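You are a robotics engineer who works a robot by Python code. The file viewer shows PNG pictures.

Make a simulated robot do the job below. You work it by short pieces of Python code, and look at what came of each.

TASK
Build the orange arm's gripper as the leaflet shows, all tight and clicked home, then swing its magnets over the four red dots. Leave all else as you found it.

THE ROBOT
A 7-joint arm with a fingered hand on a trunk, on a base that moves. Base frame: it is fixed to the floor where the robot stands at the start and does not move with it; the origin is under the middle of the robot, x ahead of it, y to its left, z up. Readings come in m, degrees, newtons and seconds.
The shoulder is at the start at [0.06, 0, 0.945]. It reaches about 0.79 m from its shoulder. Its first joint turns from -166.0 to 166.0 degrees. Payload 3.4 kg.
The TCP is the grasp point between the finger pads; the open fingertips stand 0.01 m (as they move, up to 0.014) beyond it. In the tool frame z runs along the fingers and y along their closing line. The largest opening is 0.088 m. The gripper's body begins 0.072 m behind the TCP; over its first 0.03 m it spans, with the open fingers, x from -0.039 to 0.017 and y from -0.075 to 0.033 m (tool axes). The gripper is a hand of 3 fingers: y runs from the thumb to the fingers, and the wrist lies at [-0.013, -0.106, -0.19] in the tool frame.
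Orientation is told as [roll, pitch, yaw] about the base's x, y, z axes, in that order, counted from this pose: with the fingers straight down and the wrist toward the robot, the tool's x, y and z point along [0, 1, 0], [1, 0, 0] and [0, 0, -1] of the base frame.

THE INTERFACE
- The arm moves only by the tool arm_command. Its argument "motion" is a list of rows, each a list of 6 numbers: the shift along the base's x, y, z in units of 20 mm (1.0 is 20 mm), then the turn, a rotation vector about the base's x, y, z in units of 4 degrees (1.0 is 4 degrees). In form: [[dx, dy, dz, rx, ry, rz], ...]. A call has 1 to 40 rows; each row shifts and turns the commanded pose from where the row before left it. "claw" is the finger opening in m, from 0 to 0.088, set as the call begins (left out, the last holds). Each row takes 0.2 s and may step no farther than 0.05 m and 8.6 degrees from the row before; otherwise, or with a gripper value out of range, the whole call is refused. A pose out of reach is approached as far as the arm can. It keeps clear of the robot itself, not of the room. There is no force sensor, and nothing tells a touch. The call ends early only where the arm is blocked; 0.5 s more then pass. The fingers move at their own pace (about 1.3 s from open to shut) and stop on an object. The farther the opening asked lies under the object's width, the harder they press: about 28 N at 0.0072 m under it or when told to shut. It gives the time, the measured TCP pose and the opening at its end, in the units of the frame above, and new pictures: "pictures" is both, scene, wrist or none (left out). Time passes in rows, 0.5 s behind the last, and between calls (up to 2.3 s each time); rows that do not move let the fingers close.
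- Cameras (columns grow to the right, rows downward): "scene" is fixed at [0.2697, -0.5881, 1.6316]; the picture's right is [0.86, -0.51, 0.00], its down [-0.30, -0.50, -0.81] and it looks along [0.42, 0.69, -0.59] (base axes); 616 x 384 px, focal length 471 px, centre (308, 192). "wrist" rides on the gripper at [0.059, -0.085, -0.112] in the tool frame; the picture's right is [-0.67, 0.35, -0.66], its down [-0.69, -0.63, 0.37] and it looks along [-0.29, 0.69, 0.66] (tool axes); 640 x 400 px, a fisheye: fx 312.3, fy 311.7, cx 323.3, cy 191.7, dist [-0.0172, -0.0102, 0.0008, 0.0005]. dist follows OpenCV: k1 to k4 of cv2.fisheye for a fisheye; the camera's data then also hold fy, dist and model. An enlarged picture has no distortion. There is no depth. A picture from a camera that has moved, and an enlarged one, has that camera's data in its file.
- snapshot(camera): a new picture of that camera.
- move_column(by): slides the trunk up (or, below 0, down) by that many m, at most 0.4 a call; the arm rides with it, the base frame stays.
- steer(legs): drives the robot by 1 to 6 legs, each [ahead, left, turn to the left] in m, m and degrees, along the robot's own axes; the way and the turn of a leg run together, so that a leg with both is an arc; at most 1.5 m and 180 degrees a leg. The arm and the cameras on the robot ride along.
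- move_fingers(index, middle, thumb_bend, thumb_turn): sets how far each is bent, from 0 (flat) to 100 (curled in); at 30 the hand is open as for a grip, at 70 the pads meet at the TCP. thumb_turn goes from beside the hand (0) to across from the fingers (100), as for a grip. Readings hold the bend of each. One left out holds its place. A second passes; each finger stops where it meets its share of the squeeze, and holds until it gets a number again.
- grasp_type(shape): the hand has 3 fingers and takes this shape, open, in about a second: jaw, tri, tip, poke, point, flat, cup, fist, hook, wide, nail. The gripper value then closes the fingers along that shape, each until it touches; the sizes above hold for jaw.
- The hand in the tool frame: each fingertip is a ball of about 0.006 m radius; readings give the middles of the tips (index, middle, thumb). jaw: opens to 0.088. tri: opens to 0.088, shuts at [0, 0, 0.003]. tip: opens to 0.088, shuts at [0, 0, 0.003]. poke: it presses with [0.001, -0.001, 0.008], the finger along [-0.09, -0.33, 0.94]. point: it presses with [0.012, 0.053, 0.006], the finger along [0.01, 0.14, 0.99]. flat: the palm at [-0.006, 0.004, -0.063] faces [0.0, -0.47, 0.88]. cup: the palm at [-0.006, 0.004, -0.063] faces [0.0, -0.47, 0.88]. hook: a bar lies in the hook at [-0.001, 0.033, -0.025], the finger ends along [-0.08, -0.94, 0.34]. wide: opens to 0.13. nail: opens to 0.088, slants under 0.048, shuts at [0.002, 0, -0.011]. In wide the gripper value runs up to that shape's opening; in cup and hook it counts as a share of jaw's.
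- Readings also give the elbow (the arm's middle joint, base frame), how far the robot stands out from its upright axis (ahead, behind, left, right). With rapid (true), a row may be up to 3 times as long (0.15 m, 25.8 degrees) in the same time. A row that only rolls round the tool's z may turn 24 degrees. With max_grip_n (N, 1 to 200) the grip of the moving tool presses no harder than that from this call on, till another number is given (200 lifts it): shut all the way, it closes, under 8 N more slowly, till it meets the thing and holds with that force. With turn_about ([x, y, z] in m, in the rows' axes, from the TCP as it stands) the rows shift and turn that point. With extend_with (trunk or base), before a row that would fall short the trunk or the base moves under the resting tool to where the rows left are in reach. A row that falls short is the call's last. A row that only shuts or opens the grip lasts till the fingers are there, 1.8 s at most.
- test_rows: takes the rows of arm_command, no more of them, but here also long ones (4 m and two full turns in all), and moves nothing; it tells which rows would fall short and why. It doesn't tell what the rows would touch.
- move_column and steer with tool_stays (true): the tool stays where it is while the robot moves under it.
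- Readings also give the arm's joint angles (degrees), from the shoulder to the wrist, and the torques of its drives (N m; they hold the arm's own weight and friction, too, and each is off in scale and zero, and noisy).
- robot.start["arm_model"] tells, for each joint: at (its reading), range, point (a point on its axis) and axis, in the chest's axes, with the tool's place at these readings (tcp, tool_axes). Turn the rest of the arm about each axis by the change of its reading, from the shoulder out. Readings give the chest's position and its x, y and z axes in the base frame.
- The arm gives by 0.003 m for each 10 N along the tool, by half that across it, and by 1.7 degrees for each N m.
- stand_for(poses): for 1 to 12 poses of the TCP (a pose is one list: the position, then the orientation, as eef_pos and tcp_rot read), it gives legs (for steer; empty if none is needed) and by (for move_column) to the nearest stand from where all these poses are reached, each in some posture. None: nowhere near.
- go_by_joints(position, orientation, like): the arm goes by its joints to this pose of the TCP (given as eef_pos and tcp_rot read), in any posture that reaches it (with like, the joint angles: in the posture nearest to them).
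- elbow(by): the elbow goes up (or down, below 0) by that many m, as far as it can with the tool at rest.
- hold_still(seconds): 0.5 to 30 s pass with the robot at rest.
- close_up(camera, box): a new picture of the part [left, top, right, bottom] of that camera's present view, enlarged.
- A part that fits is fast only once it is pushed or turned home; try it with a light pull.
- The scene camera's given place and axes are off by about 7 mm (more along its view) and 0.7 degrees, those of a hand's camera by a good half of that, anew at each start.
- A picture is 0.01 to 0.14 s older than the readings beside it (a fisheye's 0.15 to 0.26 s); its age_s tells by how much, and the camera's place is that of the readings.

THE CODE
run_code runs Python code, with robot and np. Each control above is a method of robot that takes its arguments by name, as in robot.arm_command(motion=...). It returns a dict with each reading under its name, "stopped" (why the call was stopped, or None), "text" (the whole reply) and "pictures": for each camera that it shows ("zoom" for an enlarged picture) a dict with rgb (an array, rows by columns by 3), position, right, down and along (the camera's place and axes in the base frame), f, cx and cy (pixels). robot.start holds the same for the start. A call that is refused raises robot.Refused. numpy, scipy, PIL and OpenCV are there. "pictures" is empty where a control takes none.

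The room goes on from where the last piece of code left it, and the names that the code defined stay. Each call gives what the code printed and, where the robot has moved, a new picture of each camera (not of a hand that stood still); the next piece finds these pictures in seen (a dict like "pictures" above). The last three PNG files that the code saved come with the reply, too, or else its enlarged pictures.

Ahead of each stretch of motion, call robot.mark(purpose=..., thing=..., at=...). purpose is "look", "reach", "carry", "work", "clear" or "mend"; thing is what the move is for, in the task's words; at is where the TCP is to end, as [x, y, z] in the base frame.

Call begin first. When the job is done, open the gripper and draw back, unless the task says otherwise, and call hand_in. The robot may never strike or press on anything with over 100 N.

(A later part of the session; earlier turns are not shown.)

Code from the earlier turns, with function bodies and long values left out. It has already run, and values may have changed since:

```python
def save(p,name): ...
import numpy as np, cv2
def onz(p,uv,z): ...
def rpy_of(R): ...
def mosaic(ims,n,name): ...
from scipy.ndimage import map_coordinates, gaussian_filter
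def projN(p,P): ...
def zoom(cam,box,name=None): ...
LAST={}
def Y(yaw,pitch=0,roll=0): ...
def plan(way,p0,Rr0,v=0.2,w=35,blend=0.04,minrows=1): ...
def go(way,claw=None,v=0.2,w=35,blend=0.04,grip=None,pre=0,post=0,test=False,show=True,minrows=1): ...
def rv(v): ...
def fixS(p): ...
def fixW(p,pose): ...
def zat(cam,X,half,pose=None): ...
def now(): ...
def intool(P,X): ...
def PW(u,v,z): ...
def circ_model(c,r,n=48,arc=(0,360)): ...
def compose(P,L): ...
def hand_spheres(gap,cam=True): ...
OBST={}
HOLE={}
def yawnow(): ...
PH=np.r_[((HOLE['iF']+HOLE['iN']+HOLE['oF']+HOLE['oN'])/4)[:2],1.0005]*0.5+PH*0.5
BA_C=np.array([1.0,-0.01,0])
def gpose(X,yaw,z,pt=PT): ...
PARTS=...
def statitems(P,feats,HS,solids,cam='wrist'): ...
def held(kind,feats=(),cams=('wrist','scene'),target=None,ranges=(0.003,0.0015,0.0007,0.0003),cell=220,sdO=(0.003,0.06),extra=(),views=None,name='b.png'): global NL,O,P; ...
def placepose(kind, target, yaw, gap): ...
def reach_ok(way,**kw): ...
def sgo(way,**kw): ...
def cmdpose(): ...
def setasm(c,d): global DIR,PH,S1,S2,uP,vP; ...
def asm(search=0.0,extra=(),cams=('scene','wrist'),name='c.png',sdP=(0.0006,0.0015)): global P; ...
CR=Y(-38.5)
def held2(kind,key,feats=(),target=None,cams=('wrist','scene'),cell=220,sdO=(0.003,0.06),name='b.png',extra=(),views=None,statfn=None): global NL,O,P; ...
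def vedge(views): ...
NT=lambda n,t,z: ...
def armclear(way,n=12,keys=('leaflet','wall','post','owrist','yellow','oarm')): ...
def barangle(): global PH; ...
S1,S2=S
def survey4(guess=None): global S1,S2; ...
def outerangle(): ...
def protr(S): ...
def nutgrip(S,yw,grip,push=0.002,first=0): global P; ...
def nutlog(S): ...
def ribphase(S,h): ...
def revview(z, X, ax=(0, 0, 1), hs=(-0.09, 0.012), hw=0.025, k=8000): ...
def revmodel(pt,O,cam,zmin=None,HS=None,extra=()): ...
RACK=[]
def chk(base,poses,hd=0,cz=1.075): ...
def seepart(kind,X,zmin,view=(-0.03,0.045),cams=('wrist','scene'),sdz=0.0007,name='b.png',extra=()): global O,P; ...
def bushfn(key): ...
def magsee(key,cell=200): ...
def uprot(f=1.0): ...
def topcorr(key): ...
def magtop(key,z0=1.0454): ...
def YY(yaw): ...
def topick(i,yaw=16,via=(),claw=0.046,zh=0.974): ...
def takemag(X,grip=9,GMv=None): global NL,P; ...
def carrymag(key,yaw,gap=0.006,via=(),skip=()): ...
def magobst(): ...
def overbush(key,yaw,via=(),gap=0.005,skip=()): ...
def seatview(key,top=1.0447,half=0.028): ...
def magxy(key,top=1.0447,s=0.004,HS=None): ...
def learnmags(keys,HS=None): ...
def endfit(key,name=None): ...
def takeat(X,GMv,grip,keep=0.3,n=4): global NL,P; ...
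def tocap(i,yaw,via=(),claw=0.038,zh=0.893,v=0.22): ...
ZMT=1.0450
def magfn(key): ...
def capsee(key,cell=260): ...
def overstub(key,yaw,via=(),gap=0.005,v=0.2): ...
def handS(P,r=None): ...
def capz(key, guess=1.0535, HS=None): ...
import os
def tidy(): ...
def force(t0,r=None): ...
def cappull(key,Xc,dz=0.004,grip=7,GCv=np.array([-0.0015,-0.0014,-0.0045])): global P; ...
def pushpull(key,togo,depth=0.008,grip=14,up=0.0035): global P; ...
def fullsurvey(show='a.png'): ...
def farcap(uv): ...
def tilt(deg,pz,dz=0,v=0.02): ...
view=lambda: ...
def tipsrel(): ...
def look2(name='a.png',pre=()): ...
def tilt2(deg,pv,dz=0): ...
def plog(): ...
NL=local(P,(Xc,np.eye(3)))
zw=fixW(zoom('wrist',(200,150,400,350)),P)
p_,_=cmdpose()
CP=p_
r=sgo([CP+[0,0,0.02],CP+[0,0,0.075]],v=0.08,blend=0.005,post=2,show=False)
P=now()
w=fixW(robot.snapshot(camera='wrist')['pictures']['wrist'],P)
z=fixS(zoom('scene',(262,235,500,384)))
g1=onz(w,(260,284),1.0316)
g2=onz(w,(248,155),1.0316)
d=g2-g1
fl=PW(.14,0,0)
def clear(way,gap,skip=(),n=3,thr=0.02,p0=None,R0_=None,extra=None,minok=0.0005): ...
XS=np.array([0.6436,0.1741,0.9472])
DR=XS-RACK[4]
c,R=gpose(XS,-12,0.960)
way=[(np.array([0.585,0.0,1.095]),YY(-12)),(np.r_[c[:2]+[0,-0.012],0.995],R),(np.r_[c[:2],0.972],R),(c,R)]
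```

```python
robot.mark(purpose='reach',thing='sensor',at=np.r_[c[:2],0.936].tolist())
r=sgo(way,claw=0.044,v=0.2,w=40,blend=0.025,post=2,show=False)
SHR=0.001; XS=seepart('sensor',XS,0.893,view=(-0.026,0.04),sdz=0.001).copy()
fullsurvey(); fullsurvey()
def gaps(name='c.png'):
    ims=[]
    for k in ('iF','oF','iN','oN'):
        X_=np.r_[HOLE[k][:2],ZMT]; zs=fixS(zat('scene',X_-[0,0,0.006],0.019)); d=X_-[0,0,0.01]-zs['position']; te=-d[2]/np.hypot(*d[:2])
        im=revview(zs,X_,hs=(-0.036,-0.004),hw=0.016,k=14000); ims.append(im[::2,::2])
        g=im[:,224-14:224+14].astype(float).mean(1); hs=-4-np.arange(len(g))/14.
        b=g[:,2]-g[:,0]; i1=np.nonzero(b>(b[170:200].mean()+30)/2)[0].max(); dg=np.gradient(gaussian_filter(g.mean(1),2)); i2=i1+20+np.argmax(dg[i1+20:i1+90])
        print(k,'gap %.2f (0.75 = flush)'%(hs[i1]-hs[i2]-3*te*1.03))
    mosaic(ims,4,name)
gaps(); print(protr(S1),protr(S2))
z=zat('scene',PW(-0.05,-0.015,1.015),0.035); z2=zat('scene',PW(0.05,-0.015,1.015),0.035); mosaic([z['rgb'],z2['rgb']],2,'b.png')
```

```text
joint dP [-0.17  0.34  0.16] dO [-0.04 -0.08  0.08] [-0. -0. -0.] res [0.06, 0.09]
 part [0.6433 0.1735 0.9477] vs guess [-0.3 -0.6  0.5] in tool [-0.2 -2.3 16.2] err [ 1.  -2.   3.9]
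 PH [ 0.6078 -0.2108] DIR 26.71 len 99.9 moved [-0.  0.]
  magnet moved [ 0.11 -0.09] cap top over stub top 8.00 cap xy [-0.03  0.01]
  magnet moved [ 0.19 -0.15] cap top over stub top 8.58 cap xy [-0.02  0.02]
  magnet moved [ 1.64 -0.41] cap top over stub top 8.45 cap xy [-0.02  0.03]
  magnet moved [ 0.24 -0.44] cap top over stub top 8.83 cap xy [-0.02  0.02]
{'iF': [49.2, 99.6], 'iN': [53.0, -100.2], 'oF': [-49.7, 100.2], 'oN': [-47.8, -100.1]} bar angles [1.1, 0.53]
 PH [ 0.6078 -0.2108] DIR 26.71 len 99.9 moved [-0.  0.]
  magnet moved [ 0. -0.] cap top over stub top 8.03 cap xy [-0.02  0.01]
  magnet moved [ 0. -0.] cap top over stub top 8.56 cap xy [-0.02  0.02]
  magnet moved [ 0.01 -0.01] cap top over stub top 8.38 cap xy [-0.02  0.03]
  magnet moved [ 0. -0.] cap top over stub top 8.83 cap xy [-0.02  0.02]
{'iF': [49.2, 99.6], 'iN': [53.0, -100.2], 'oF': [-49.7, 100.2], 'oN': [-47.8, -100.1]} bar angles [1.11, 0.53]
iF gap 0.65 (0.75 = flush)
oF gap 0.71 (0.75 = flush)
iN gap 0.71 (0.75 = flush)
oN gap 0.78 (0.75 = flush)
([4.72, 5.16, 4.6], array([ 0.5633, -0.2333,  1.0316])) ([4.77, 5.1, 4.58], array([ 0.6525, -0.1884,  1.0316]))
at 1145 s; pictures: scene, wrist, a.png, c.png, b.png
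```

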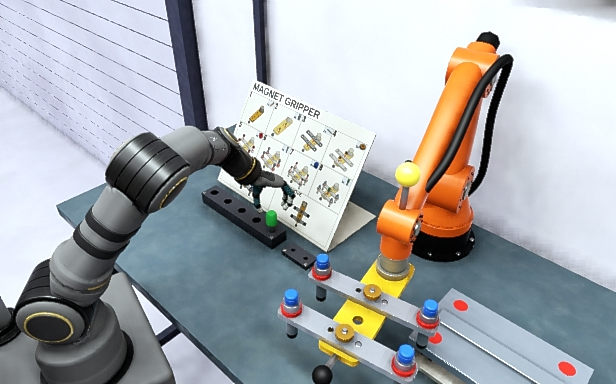

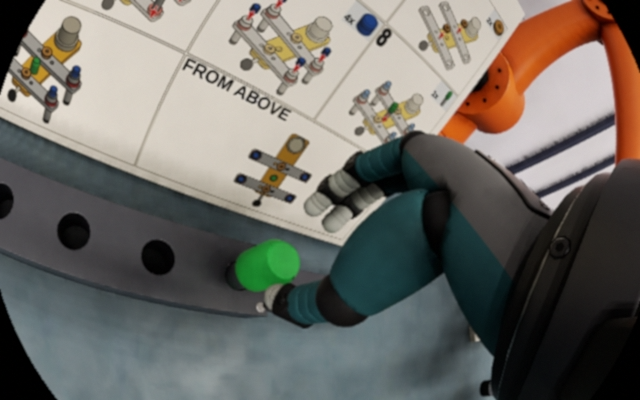

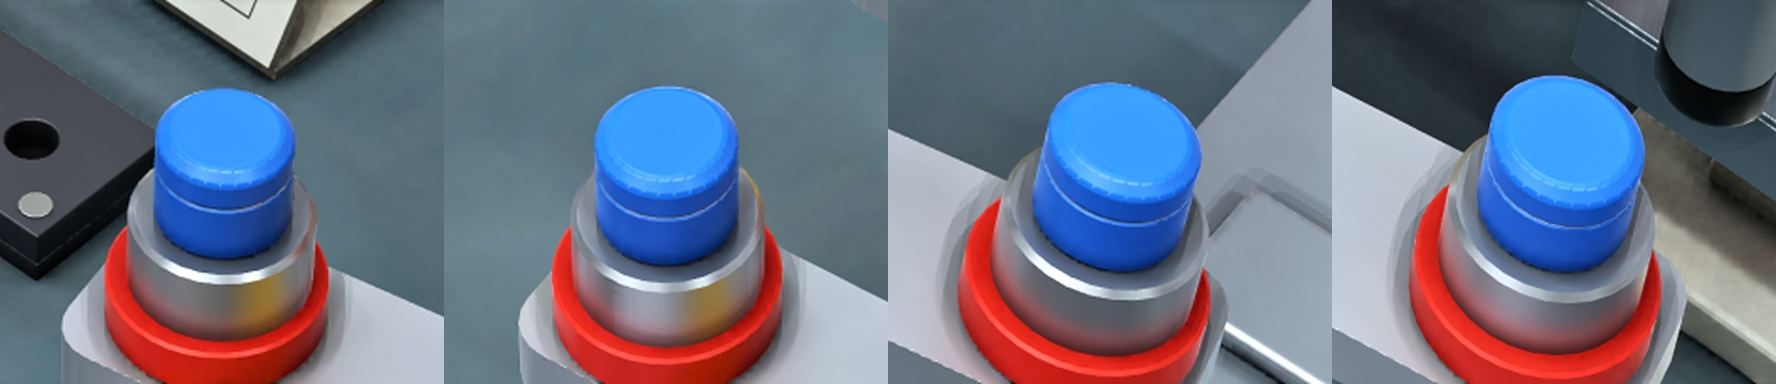

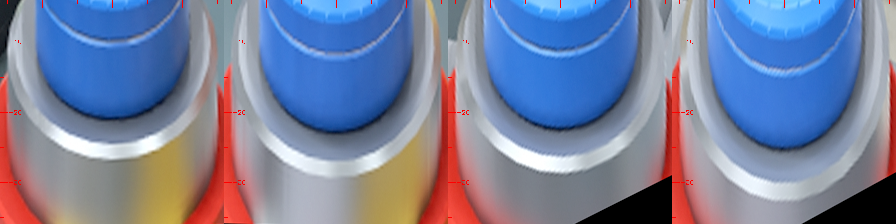

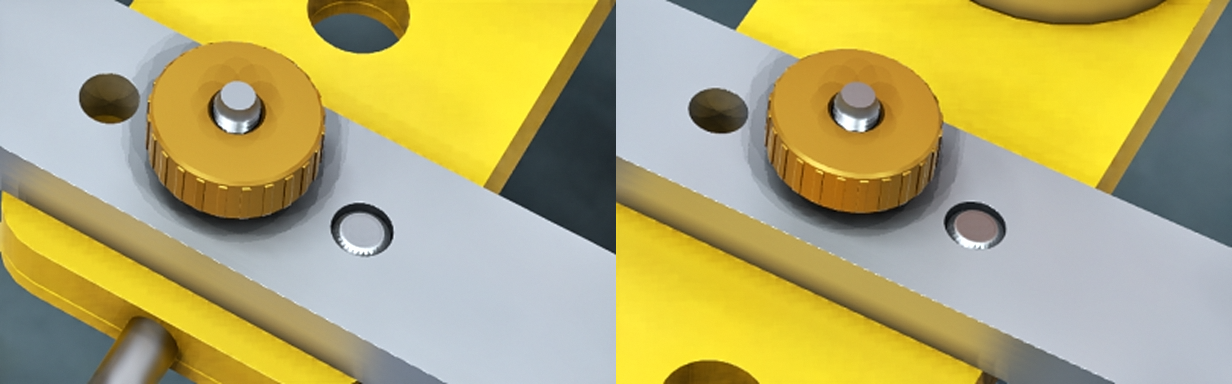

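```python
import inspect
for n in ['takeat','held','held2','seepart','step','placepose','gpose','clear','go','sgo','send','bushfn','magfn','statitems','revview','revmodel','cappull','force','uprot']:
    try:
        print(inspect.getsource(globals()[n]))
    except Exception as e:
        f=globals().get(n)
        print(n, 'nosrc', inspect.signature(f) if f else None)
print(PARTS['sensor'])
print(OBST.keys())
```

```text
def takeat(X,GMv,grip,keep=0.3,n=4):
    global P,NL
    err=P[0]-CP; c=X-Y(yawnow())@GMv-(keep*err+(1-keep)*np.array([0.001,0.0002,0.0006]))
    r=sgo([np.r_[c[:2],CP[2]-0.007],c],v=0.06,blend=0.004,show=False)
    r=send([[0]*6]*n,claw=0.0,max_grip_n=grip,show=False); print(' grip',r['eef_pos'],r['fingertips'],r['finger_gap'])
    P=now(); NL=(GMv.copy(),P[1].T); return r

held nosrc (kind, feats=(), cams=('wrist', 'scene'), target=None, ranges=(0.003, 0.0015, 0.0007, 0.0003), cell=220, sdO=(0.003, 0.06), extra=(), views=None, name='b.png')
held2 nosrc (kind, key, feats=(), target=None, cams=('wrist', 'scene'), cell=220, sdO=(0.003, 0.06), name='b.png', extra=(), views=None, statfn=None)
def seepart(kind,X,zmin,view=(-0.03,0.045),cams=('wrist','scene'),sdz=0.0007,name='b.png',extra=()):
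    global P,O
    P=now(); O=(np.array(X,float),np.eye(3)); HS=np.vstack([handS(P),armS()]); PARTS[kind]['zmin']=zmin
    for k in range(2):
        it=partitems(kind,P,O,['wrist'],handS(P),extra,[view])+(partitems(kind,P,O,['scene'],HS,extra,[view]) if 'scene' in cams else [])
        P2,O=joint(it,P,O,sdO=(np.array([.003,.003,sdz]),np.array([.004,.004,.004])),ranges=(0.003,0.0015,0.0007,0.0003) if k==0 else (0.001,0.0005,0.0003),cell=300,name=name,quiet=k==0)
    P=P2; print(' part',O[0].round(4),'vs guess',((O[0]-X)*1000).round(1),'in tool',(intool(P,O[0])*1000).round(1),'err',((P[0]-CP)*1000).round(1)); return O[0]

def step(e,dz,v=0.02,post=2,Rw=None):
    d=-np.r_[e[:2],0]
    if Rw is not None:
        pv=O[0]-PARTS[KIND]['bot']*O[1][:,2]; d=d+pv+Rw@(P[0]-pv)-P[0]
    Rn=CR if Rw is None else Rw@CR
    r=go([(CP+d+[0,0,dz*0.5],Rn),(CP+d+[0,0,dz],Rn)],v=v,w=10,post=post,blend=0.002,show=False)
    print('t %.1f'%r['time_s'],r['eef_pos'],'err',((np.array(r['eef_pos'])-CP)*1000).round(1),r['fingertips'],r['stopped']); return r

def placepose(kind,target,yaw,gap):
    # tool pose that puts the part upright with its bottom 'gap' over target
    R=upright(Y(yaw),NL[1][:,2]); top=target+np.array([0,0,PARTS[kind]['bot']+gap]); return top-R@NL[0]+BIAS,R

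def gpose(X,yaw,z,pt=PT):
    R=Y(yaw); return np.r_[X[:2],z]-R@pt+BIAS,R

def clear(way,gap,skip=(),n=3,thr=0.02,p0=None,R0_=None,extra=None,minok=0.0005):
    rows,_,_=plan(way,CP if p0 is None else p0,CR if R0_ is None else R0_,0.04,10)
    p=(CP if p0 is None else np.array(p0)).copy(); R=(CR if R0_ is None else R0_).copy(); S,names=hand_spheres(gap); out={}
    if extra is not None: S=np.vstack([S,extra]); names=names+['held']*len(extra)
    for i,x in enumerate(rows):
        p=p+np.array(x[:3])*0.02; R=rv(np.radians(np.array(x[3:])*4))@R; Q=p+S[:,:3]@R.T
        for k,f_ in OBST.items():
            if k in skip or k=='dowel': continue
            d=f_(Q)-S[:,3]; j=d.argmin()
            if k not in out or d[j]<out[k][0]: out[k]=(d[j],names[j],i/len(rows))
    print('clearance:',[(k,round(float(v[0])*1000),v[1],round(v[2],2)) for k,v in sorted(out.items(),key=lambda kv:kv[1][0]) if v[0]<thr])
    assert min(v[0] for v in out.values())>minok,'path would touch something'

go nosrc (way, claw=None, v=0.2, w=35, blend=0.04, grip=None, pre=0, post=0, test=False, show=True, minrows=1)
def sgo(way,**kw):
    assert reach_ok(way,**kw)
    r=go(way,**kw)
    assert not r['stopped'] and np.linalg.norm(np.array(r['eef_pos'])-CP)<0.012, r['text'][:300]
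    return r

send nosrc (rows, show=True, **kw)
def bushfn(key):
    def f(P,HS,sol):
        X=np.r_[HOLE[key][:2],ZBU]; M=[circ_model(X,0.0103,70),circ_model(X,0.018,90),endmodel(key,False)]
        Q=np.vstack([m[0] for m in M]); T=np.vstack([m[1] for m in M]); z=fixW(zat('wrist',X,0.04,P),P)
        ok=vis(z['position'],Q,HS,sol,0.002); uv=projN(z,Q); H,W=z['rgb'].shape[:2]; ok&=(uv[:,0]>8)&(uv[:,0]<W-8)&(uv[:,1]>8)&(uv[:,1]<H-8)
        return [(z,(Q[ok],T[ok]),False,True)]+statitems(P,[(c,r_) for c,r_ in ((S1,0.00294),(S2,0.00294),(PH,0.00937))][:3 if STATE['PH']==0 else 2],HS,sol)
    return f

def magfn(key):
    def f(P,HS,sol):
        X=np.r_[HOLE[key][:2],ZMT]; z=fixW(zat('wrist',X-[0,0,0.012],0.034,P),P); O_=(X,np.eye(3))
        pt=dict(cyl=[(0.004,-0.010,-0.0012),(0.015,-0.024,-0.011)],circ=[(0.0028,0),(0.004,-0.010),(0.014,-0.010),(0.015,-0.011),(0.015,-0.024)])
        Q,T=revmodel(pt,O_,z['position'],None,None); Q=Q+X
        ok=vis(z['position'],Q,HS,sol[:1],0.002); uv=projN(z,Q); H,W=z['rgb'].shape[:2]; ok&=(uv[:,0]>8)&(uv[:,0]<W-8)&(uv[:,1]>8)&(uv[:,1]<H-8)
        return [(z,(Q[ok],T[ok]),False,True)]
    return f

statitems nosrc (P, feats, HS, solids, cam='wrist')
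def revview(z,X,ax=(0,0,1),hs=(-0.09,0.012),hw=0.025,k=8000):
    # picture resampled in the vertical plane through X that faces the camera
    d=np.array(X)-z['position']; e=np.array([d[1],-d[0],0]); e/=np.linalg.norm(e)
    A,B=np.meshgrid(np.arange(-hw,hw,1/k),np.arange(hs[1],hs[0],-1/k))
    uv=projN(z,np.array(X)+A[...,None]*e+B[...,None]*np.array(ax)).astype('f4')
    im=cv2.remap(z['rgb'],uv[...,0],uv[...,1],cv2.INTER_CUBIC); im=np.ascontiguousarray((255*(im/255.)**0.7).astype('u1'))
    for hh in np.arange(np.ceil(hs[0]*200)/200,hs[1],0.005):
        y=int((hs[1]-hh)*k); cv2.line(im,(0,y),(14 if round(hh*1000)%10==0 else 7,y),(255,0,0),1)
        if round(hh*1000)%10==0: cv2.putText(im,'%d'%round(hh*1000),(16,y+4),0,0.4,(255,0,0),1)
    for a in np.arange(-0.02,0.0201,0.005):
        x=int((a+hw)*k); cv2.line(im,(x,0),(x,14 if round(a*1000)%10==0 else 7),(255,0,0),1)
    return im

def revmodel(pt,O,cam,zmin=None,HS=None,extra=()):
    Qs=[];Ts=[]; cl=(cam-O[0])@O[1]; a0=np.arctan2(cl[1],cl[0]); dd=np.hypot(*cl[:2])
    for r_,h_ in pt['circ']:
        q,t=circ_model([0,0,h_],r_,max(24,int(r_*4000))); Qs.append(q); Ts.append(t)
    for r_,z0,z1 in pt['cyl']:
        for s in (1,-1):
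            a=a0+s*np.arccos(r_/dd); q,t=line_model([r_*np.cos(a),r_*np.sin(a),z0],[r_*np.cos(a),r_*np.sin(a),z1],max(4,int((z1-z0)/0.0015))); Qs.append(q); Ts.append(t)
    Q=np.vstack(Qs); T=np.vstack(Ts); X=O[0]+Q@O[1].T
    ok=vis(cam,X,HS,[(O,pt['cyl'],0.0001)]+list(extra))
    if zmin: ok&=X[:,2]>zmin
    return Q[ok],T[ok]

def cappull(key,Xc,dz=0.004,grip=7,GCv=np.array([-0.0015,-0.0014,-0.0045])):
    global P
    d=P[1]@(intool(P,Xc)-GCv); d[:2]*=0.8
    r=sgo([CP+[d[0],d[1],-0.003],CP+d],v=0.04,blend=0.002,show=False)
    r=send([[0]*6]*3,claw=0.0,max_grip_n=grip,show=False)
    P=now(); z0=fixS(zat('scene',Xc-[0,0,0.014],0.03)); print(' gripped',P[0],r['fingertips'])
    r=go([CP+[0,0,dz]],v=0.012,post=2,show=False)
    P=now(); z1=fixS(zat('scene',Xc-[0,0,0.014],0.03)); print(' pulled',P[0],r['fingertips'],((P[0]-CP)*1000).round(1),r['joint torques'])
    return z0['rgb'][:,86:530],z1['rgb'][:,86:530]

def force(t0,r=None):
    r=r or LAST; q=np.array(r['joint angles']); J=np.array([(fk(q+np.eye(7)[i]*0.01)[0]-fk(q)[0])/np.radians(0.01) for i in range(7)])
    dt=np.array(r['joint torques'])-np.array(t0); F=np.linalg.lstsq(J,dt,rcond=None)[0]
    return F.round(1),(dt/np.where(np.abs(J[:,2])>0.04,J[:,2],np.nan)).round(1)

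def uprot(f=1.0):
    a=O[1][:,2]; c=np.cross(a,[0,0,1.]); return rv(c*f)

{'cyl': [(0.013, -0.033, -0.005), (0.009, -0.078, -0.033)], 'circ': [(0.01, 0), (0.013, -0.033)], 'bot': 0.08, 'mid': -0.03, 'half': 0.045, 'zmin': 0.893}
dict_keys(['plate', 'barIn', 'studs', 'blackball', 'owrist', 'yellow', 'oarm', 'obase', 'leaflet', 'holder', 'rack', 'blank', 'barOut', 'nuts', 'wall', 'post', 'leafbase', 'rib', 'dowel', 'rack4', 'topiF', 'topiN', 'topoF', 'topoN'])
at 1145 s; pictures: none, as the robot has not moved
```

```python
from PIL import Image
s=robot.snapshot(camera='scene')['pictures']['scene']; w=robot.snapshot(camera='wrist')['pictures']['wrist']
im=np.zeros((800,1280,3),'u1'); im[:400,:640]=w['rgb']; im[:384,640:1256]=s['rgb']
z1=fixS(zat('scene',XS-[0,0,0.03],0.07)); z2=fixW(zat('wrist',XS-[0,0,0.02],0.06,P),P)
im[400:400+z2['rgb'].shape[0],:z2['rgb'].shape[1]]=z2['rgb']; im[400:784,640:1256]=z1['rgb']
Image.fromarray(im).save('a.png')
print(CP,yawnow(),XS,P[0], intool(P,XS))
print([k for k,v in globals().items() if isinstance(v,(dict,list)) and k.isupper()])
import os; print(os.getcwd(), os.listdir('.')[:80])
```

```text
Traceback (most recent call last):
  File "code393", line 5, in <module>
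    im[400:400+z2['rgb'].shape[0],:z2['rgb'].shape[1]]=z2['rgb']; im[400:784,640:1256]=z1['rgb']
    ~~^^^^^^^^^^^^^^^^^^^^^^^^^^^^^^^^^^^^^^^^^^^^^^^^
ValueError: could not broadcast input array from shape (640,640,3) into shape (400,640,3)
at 1145 s; pictures: 3949_zoom.png, 3950_zoom.png
```

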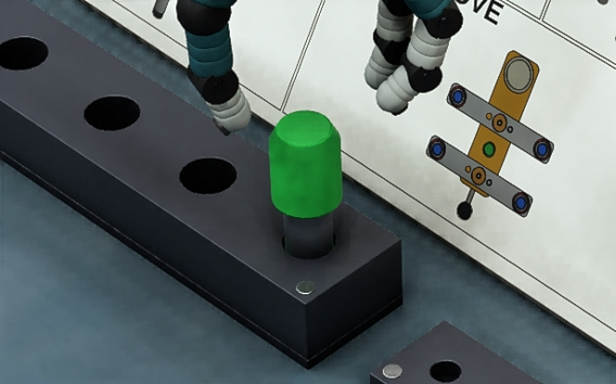

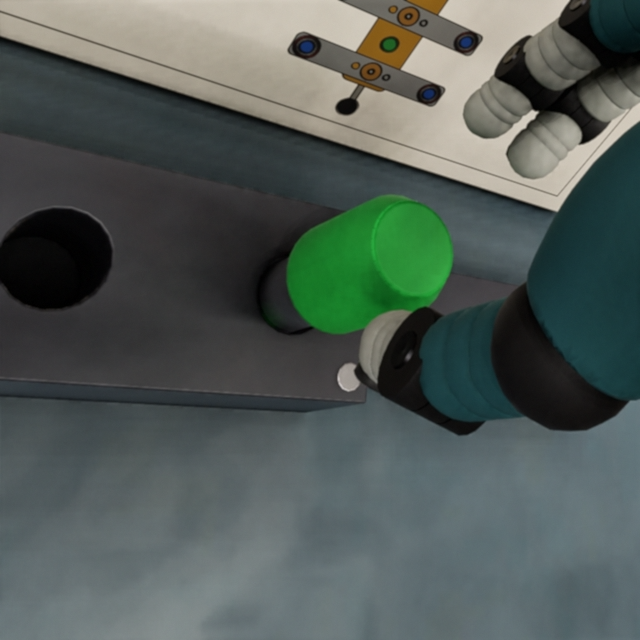

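```python
s=robot.snapshot(camera='scene')['pictures']['scene']; w=robot.snapshot(camera='wrist')['pictures']['wrist']
im=np.zeros((400,1280,3),'u1'); im[:400,:640]=w['rgb']; im[:384,640:1256]=s['rgb']
Image.fromarray(im).save('a.png')
print(CP,yawnow(),XS,P[0], intool(P,XS))
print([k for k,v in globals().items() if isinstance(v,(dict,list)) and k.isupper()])
import os; print(os.getcwd(), [f for f in os.listdir('.') if not f[0].isdigit()][:80])
```

```text
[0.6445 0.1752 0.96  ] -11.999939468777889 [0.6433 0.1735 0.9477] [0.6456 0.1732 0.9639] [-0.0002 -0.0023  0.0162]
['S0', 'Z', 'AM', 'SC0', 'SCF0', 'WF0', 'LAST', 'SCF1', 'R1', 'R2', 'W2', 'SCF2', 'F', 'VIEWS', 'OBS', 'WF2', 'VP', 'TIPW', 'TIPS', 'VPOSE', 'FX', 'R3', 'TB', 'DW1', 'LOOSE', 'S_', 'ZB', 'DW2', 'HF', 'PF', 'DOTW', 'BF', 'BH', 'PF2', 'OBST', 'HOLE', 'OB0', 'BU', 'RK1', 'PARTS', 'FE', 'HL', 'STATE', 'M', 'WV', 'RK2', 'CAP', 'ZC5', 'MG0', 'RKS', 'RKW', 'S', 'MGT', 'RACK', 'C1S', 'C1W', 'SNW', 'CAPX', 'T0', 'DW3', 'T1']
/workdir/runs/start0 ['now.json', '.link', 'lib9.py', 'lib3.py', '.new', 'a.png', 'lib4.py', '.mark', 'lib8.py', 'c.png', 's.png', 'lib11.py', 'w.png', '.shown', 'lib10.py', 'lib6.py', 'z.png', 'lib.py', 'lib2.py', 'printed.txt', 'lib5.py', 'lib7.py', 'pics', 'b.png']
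at 1145 s; pictures: a.png
```

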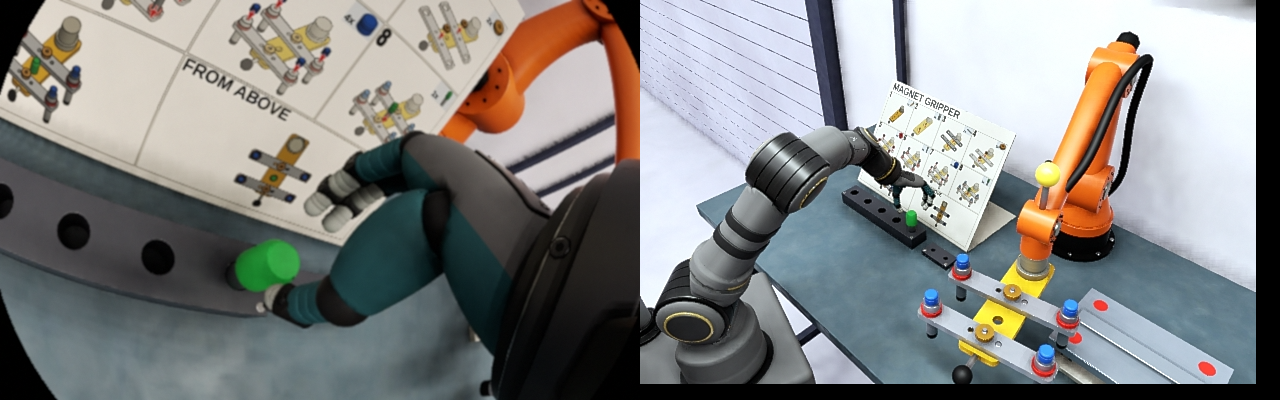

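```python
a=robot.close_up(camera='wrist',box=[340,50,470,160])['pictures']['zoom']['rgb']
b=robot.close_up(camera='scene',box=[305,280,410,346])['pictures']['zoom']['rgb']
c=robot.close_up(camera='scene',box=[280,160,380,222])['pictures']['zoom']['rgb']
print(a.shape,b.shape,c.shape)
im=np.zeros((780,1280,3),'u1'); im[:a.shape[0],:a.shape[1]]=a; im[:b.shape[0],660:660+b.shape[1]]=b; im[390:390+c.shape[0],660:660+c.shape[1]]=c
Image.fromarray(im).save('a.png')
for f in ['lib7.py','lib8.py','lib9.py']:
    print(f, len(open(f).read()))
import re
src=''.join(open(f).read() for f in ['lib.py']+['lib%d.py'%i for i in range(2,12)])
for n in ['held','held2','go','send','statitems','joint','asm','setasm','partitems']:
    m=list(re.finditer(r'^def %s\(.*?(?=^def |\Z)'%n,src,re.S|re.M))
    print(m[-1].group(0) if m else n+' none')
```

```text
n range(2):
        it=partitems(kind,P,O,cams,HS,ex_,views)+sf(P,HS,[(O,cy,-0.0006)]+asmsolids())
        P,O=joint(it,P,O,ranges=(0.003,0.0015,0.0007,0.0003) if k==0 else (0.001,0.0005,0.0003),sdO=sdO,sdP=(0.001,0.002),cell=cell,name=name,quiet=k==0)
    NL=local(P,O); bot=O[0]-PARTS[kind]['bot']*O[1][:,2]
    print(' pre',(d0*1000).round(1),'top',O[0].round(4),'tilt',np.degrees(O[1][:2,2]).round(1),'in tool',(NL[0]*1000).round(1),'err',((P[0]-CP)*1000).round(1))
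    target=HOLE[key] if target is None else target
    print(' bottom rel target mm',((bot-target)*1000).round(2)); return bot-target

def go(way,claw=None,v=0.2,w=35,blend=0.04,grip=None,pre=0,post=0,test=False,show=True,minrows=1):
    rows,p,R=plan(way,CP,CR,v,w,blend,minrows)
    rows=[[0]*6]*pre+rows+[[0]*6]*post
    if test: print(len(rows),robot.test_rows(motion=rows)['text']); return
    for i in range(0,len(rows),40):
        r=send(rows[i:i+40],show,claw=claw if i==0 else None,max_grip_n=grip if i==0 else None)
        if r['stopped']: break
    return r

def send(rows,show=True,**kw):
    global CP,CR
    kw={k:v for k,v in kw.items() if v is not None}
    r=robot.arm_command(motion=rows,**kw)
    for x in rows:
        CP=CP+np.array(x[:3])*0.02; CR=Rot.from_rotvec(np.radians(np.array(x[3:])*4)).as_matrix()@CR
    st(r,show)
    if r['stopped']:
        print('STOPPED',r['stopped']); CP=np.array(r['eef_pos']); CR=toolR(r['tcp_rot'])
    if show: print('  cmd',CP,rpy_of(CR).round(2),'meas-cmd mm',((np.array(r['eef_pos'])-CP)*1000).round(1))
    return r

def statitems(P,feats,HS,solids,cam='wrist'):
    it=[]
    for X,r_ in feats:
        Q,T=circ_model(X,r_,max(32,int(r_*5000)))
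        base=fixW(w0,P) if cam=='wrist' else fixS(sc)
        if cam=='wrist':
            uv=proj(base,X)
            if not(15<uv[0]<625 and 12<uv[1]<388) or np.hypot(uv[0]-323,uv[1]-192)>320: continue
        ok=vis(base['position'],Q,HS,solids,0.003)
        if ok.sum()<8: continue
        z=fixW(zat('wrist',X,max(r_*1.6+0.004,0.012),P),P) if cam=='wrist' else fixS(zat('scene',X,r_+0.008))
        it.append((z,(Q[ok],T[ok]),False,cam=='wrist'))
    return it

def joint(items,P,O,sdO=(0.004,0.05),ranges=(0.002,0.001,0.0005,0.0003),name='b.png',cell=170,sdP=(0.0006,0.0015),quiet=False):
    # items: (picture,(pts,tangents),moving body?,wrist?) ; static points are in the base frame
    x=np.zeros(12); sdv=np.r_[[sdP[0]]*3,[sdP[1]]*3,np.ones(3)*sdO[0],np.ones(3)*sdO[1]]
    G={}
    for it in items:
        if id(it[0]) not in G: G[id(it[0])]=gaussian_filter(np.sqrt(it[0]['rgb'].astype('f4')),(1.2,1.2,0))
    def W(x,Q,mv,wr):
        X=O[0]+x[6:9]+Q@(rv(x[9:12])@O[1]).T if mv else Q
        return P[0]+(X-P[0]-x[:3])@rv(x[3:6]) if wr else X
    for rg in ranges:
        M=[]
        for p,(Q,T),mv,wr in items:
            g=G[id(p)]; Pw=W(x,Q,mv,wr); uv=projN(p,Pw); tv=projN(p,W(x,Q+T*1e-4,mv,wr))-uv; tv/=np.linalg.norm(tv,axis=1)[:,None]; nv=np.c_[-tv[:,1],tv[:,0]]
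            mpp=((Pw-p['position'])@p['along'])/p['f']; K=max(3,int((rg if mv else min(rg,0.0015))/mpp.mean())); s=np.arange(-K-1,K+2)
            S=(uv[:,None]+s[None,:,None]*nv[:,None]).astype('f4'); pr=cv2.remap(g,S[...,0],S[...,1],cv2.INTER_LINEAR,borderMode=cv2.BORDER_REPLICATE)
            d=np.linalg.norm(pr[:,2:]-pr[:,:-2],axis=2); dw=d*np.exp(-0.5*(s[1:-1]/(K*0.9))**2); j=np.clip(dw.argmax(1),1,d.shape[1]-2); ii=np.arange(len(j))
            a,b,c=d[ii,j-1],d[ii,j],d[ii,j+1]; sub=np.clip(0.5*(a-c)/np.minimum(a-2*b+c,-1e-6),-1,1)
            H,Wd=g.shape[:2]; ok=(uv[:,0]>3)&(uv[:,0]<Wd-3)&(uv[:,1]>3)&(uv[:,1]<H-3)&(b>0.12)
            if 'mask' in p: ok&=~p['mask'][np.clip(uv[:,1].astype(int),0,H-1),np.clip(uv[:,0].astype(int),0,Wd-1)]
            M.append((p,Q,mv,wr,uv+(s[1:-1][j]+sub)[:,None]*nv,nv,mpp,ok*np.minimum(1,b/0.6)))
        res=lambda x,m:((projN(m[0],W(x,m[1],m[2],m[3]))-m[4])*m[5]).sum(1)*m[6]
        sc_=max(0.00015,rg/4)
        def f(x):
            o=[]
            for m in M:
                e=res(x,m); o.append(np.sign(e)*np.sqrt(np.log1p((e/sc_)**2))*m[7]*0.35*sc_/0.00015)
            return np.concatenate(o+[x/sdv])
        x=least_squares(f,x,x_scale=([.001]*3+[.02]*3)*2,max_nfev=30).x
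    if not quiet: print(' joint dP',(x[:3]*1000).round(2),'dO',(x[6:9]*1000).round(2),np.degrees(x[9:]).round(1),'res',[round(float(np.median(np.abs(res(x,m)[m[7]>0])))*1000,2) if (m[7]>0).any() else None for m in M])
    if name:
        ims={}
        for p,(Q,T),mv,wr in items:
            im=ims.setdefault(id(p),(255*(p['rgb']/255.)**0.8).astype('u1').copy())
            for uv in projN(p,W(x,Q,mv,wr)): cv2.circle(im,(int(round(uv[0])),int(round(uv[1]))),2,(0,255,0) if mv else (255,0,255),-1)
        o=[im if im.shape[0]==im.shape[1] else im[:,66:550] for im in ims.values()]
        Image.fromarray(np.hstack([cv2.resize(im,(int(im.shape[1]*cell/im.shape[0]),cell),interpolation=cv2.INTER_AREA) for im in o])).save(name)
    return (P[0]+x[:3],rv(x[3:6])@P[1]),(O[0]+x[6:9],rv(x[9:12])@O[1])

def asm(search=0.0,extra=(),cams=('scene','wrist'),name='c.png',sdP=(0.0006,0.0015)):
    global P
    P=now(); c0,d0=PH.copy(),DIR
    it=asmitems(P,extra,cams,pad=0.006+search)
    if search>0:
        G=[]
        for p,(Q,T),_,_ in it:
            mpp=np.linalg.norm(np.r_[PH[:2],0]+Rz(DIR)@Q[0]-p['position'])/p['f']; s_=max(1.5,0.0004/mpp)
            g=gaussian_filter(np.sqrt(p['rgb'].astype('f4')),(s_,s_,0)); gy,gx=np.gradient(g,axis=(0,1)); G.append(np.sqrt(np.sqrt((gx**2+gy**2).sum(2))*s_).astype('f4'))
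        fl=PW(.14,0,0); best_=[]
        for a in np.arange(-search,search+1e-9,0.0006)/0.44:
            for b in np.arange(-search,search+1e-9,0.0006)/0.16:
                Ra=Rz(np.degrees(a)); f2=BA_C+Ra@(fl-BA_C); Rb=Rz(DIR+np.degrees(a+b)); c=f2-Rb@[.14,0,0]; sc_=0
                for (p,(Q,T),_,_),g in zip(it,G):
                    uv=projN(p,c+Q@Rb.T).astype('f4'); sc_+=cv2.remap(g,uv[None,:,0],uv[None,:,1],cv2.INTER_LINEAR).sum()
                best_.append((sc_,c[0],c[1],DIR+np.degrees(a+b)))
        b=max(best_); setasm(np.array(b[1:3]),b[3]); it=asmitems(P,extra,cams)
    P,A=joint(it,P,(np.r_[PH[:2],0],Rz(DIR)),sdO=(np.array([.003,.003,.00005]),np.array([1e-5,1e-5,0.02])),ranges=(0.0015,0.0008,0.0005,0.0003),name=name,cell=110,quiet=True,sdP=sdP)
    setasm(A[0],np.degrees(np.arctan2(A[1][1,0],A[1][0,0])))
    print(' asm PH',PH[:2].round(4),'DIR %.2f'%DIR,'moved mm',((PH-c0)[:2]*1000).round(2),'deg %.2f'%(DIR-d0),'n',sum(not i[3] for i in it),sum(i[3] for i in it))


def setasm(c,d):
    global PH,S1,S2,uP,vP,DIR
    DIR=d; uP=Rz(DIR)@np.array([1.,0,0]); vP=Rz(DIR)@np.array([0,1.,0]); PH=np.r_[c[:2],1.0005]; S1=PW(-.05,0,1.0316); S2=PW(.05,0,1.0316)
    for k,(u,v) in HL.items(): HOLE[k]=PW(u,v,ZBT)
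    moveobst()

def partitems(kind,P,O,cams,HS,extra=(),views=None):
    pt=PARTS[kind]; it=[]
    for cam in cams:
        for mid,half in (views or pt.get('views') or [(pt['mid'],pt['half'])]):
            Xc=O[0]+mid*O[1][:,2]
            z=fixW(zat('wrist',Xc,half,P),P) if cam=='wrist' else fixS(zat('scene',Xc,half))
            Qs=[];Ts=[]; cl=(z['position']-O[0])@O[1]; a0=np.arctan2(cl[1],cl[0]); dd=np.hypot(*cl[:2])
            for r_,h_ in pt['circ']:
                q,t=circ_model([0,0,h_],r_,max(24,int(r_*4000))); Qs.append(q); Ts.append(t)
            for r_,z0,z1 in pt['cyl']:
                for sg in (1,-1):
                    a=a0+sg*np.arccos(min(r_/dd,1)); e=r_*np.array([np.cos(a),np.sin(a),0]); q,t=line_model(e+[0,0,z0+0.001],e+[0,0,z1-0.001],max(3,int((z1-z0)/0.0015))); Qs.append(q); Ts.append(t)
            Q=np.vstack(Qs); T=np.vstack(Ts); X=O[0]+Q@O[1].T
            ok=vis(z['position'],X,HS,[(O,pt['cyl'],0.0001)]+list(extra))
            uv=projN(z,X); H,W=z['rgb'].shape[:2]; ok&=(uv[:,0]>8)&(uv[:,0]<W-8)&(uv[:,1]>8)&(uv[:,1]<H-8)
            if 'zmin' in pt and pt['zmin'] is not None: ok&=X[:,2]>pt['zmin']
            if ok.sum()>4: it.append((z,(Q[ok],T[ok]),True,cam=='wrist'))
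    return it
at 1145 s; pictures: a.png
```

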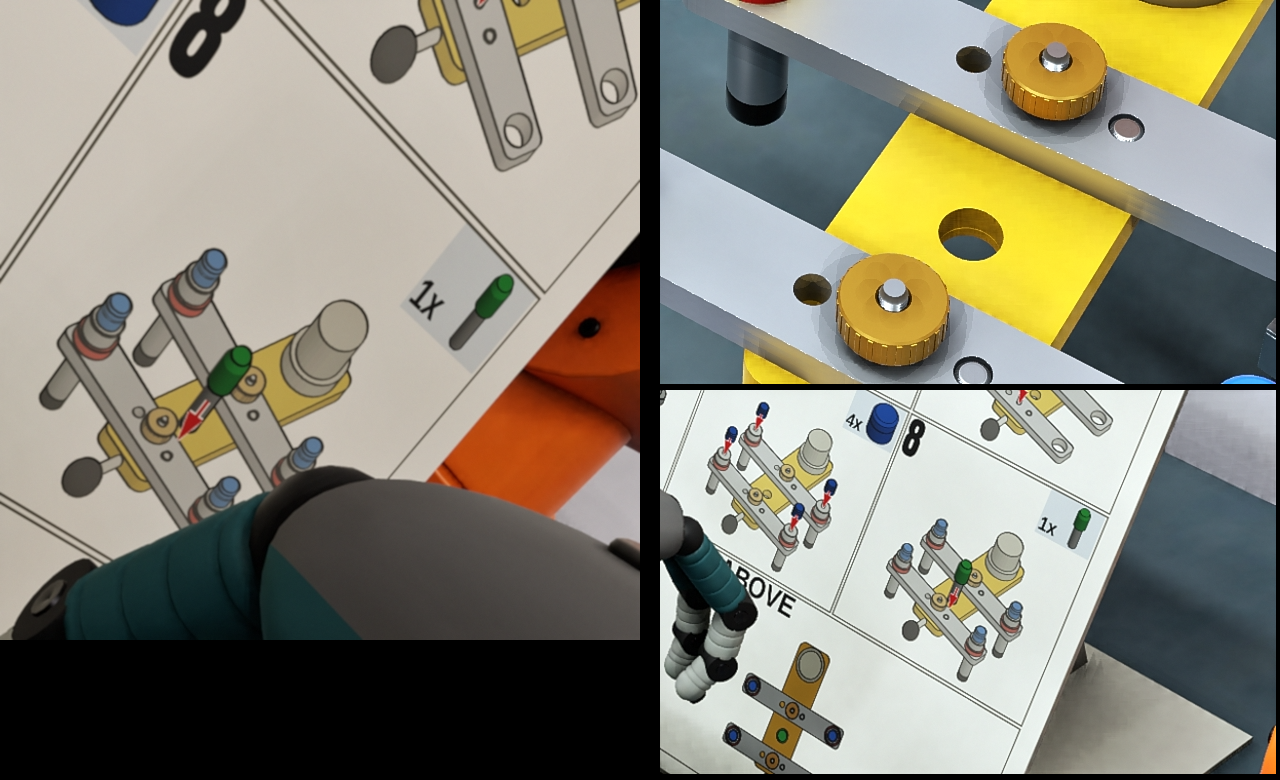

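```python
GSv=np.array([-0.0015,-0.0016,-0.013])
robot.mark(purpose='reach',thing='green sensor',at=[float(XS[0]),float(XS[1]),float(XS[2]-0.013)])
r=takeat(XS,GSv,12)
KIND='sensor'; PARTS['sensor']['zmin']=0.90
RACK4=OBST.pop('rack4')
robot.mark(purpose='carry',thing='green sensor',at=[float(CP[0]),float(CP[1]),float(CP[2]+0.05)])
r=go([CP+[0,0,0.05]],v=0.04,post=2,show=True)
P=now(); O=compose(P,NL)
zs=fixS(zat('scene',O[0]-[0,0,0.045],0.06)); zw=fixW(zat('wrist',O[0]-[0,0,0.04],0.055,P),P)
Image.fromarray(np.hstack([revview(zs,O[0],hs=(-0.1,0.012),k=6000),revview(zw,O[0],hs=(-0.1,0.012),k=6000)])).save('a.png')
```

```text
grip [0.644, 0.1754, 0.9336] [[0.0052, 0.0142, 0.0033], [-0.0102, 0.0132, 0.0035], [-0.0001, -0.018, 0.0013]] 0.0187
t=1151.0 pos [0.6436, 0.175, 0.9846] rot [0.0, 0.0, -11.8] gap 0.0181 stop None 
  q [-148.8, -36.6, -109.1, 107.1, -80.1, 57.2, 89.0] tips [[0.0056, 0.0135, 0.0026], [-0.0087, 0.0122, 0.0029], [-0.0001, -0.0179, 0.0012]] base [0.1361, 0.0007, 2.3] chest [0.1373, 0.0002, 1.0782]
  cmd [0.6442 0.1751 0.9831] [  0.  -0. -12.] meas-cmd mm [-0.6 -0.1  1.5]
at 1151 s; pictures: scene, wrist, a.png
```

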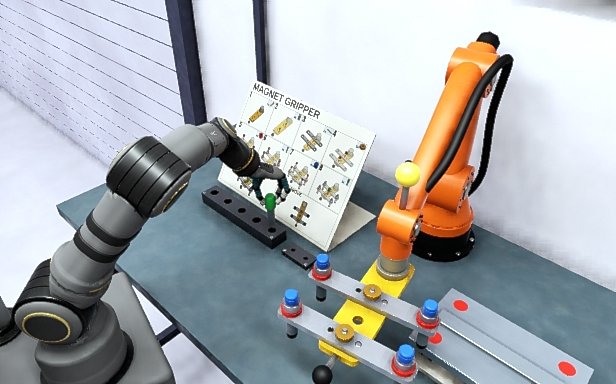

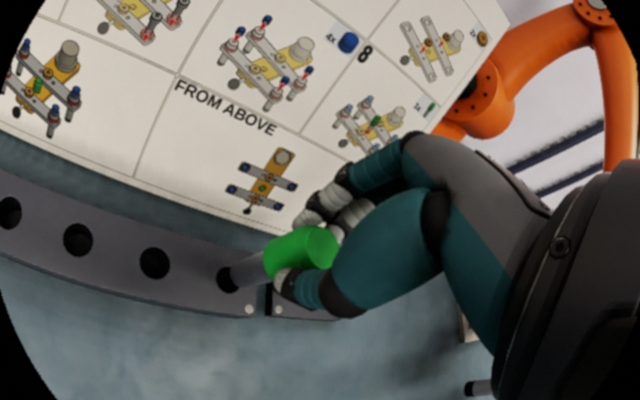

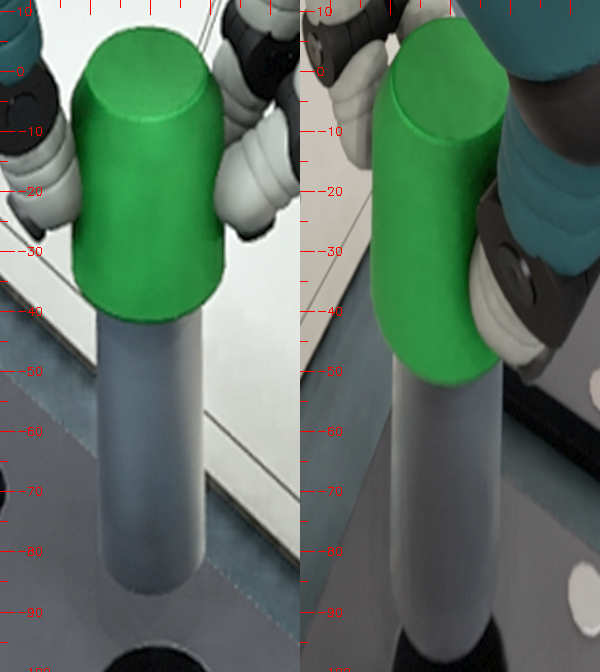

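```python
PARTS['sensor']['zmin']=None
try:
    held('sensor',cell=300)
except Exception as e: print('E',e)
print(O[0],np.degrees(O[1][:2,2]),NL[0])
ims=[]
for cam in ('scene','wrist'):
    Xb=O[0]-0.08*O[1][:,2]
    z=fixS(zat('scene',Xb,0.016)) if cam=='scene' else fixW(zat('wrist',Xb,0.016,P),P)
    im=(255*(z['rgb']/255.)**0.7).astype('u1').copy()
    for (r_,L),c in (((0.009,0.079),(255,0,0)),((0.008,0.082),(0,255,0)),((0.007,0.083),(0,128,255))):
        Q,T=circ_model([0,0,-L],r_,40)
        for uv in projN(z,O[0]+Q@O[1].T): cv2.circle(im,(int(round(uv[0])),int(round(uv[1]))),1,c,-1)
    ims.append(cv2.resize(im,(int(im.shape[1]*500/im.shape[0]),500)))
Image.fromarray(np.hstack(ims)).save('a.png')
m=list(re.finditer(r'^def held2\(.*?(?=^def |\Z)',src,re.S|re.M)); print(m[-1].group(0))
```

```text
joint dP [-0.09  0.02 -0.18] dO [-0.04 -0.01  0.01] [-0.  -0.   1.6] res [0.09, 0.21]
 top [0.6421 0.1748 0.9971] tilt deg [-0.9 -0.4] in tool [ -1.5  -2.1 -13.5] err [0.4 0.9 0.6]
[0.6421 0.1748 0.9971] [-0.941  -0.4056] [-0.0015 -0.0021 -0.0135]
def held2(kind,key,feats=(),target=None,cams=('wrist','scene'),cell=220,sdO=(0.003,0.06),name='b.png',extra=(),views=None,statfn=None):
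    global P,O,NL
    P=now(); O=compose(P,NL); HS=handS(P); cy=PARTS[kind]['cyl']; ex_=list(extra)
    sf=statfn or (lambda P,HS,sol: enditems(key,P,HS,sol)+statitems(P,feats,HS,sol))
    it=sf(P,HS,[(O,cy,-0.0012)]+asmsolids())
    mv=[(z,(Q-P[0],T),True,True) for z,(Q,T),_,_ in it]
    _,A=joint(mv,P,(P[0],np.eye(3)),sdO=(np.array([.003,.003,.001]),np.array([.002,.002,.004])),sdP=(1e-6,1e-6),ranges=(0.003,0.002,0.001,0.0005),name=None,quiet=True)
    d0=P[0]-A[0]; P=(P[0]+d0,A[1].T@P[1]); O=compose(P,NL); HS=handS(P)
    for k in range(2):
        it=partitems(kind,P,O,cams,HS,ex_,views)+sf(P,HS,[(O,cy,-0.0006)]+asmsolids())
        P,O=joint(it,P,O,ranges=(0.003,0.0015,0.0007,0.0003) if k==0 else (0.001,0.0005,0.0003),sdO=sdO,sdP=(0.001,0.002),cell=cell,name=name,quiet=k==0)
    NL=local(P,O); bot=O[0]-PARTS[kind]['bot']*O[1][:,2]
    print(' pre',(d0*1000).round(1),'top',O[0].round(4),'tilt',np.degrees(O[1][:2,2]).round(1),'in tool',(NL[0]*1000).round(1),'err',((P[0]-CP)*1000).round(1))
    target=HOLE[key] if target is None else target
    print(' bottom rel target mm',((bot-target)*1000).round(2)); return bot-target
at 1151 s; pictures: b.png, a.png
```

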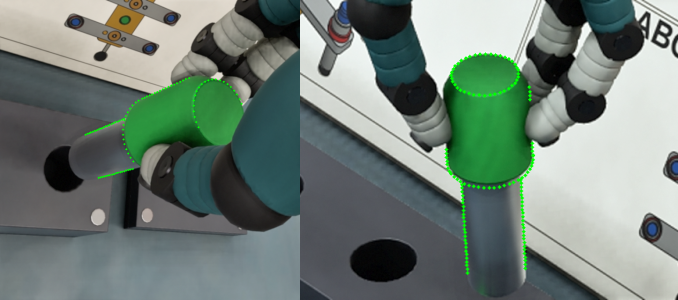

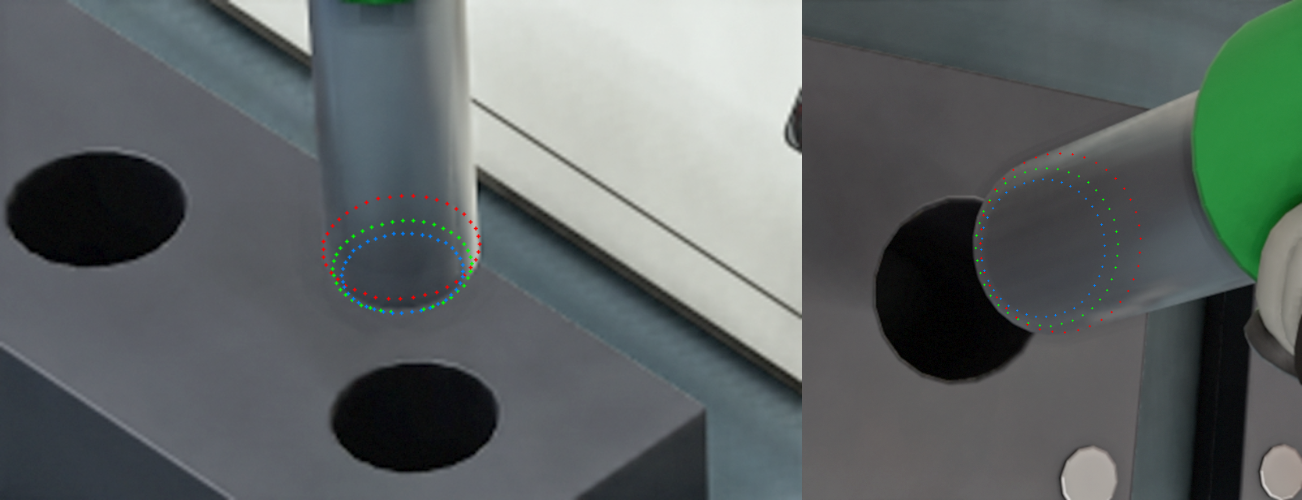

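```python
PARTS['sensor'].update(bot=0.0815,cyl=[(0.013,-0.0325,-0.005),(0.009,-0.080,-0.0325)],circ=[(0.010,0),(0.013,-0.0325)],mid=-0.04,half=0.05)
YAWS=-32
pH,RH=placepose('sensor',PH,YAWS,0.006); pS,RS_=placepose('sensor',PH,YAWS,-0.049)
print(pH,pS,rpy_of(RH))
exS=np.array([[*(NL[0]-h*NL[1][:,2]),0.009] for h in np.arange(0.035,0.074,0.008)])
waySens=[(np.r_[CP[:2]+[-0.02,-0.02],1.10],Y(-14)),(np.array([0.600,0.03,1.15]),Y(-22)),(np.r_[pH[:2]+[0,0.03],1.145],RH),(np.r_[pH[:2],1.12],RH),(pH,RH)]
clear(waySens,0.02,extra=exS,thr=0.05)
print(reach_ok(waySens))
for g in (0.02,0.044):
    clear([(pS,RS_)],g,p0=pH,R0_=RH,thr=0.05)
print(robot.test_rows(motion=plan(waySens+[(pS-[0,0,0.02],RS_)],CP,CR,0.4,60)[0][:40])['text'])
```

```text
[ 0.6091 -0.2103  1.0745] [ 0.6091 -0.2103  1.0195] [ -0.5609   0.8415 -32.0041]
clearance: [('plate', 12, 'held', 0.99), ('barOut', 22, 'held', 0.99), ('barIn', 24, 'held', 0.99), ('nuts', 25, 'held', 0.96), ('topiF', 28, 'held', 0.69), ('rack', 31, 'held', 0.0)]
True
clearance: [('plate', 10, 'index', 0.89), ('barIn', 11, 'index', 0.89), ('barOut', 18, 'thumb', 0.89), ('nuts', 22, 'thumb', 0.89), ('studs', 50, 'index', 0.89)]
clearance: [('barIn', 5, 'index', 0.89), ('plate', 10, 'index', 0.89), ('barOut', 12, 'thumb', 0.89), ('nuts', 22, 'thumb', 0.78), ('studs', 41, 'index', 0.89), ('topiN', 49, 'middle', 0.89)]
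every row is in reach
fingertips at the last pose, as now bent (base frame): [[0.623, -0.213, 0.997], [0.615, -0.225, 0.997], [0.592, -0.202, 0.998]]
at 1151 s; pictures: scene, wrist
```

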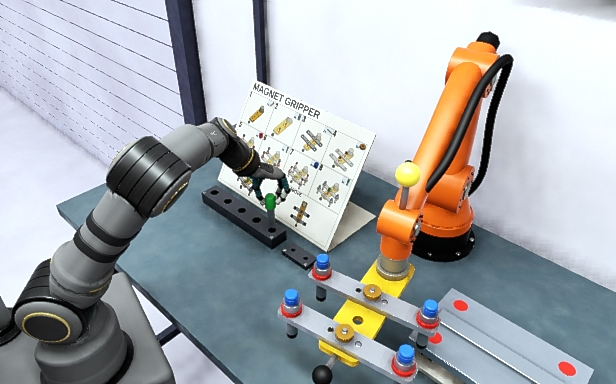

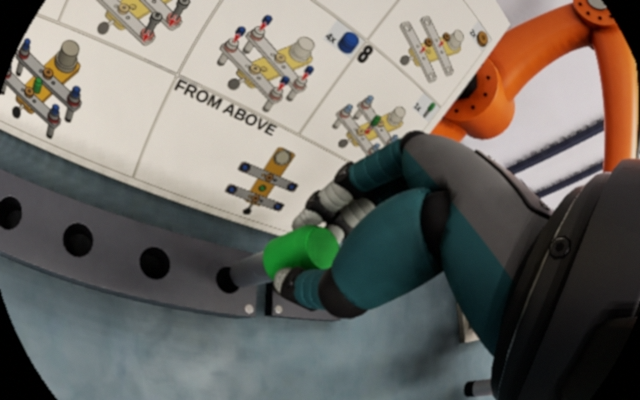

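```python
YAWS=-38
pH,RH=placepose('sensor',PH,YAWS,0.006); pS,RS_=placepose('sensor',PH,YAWS,-0.049)
waySens=[(np.r_[CP[:2]+[-0.02,-0.02],1.10],Y(-14)),(np.array([0.600,0.03,1.15]),Y(-22)),(np.r_[pH[:2]+[0,0.03],1.145],RH),(np.r_[pH[:2],1.12],RH),(pH,RH)]
clear([(pS,RS_)],0.044,p0=pH,R0_=RH,thr=0.06)
clear(waySens,0.02,extra=exS,thr=0.05)
robot.mark(purpose='carry',thing='green sensor',at=[float(x) for x in pS])
r=sgo(waySens,v=0.18,post=2)
def holefn(P,HS,sol):
    return statitems(P,[(PH,0.00937),(S1,0.00294),(S2,0.00294)],HS,sol)
SV=[(-0.015,0.028),(-0.062,0.03)]
eS=held2('sensor','iF',target=PH,statfn=holefn,views=SV,cell=260)
```

```text
clearance: [('barIn', 8, 'index', 0.89), ('plate', 10, 'index', 0.89), ('barOut', 14, 'thumb', 0.89), ('nuts', 24, 'thumb', 0.78), ('studs', 41, 'index', 0.89), ('topiN', 49, 'index', 0.89), ('topoF', 56, 'thumb', 0.89), ('topoN', 57, 'middle', 0.89)]
clearance: [('plate', 12, 'held', 0.99), ('barOut', 22, 'held', 0.99), ('barIn', 24, 'held', 0.99), ('nuts', 25, 'held', 0.96), ('topiF', 28, 'held', 0.69), ('rack', 31, 'held', 0.0)]
t=1155.0 pos [0.6103, -0.2093, 1.0749] rot [-0.4, 0.7, -37.8] gap 0.0176 stop None 
  q [-81.7, -47.4, -80.7, 104.3, -76.4, 64.7, 55.9] tips [[0.0056, 0.0135, 0.0026], [-0.0087, 0.0122, 0.0029], [0.0004, -0.0182, 0.0037]] base [0.1361, 0.0007, 2.3] chest [0.1376, 0.0003, 1.078]
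  cmd [ 0.6091 -0.2106  1.0745] [ -0.56   0.84 -38.  ] meas-cmd mm [1.2 1.3 0.4]
 joint dP [-0.09  0.05  0.07] dO [-0.08 -0.11  0.06] [ 0.1 -0.1 -0. ] res [0.05, 0.05, 0.12, 0.04, 0.03, 0.05, 0.06]
 pre [0.1 0.4 1.3] top [ 0.6089 -0.2085  1.0895] tilt [-1.  -0.3] in tool [ -1.6  -1.7 -13.1] err [1.9 2.3 1.8]
 bottom rel target mm [2.41 2.78 7.48]
at 1155 s; pictures: scene, wrist, b.png
```

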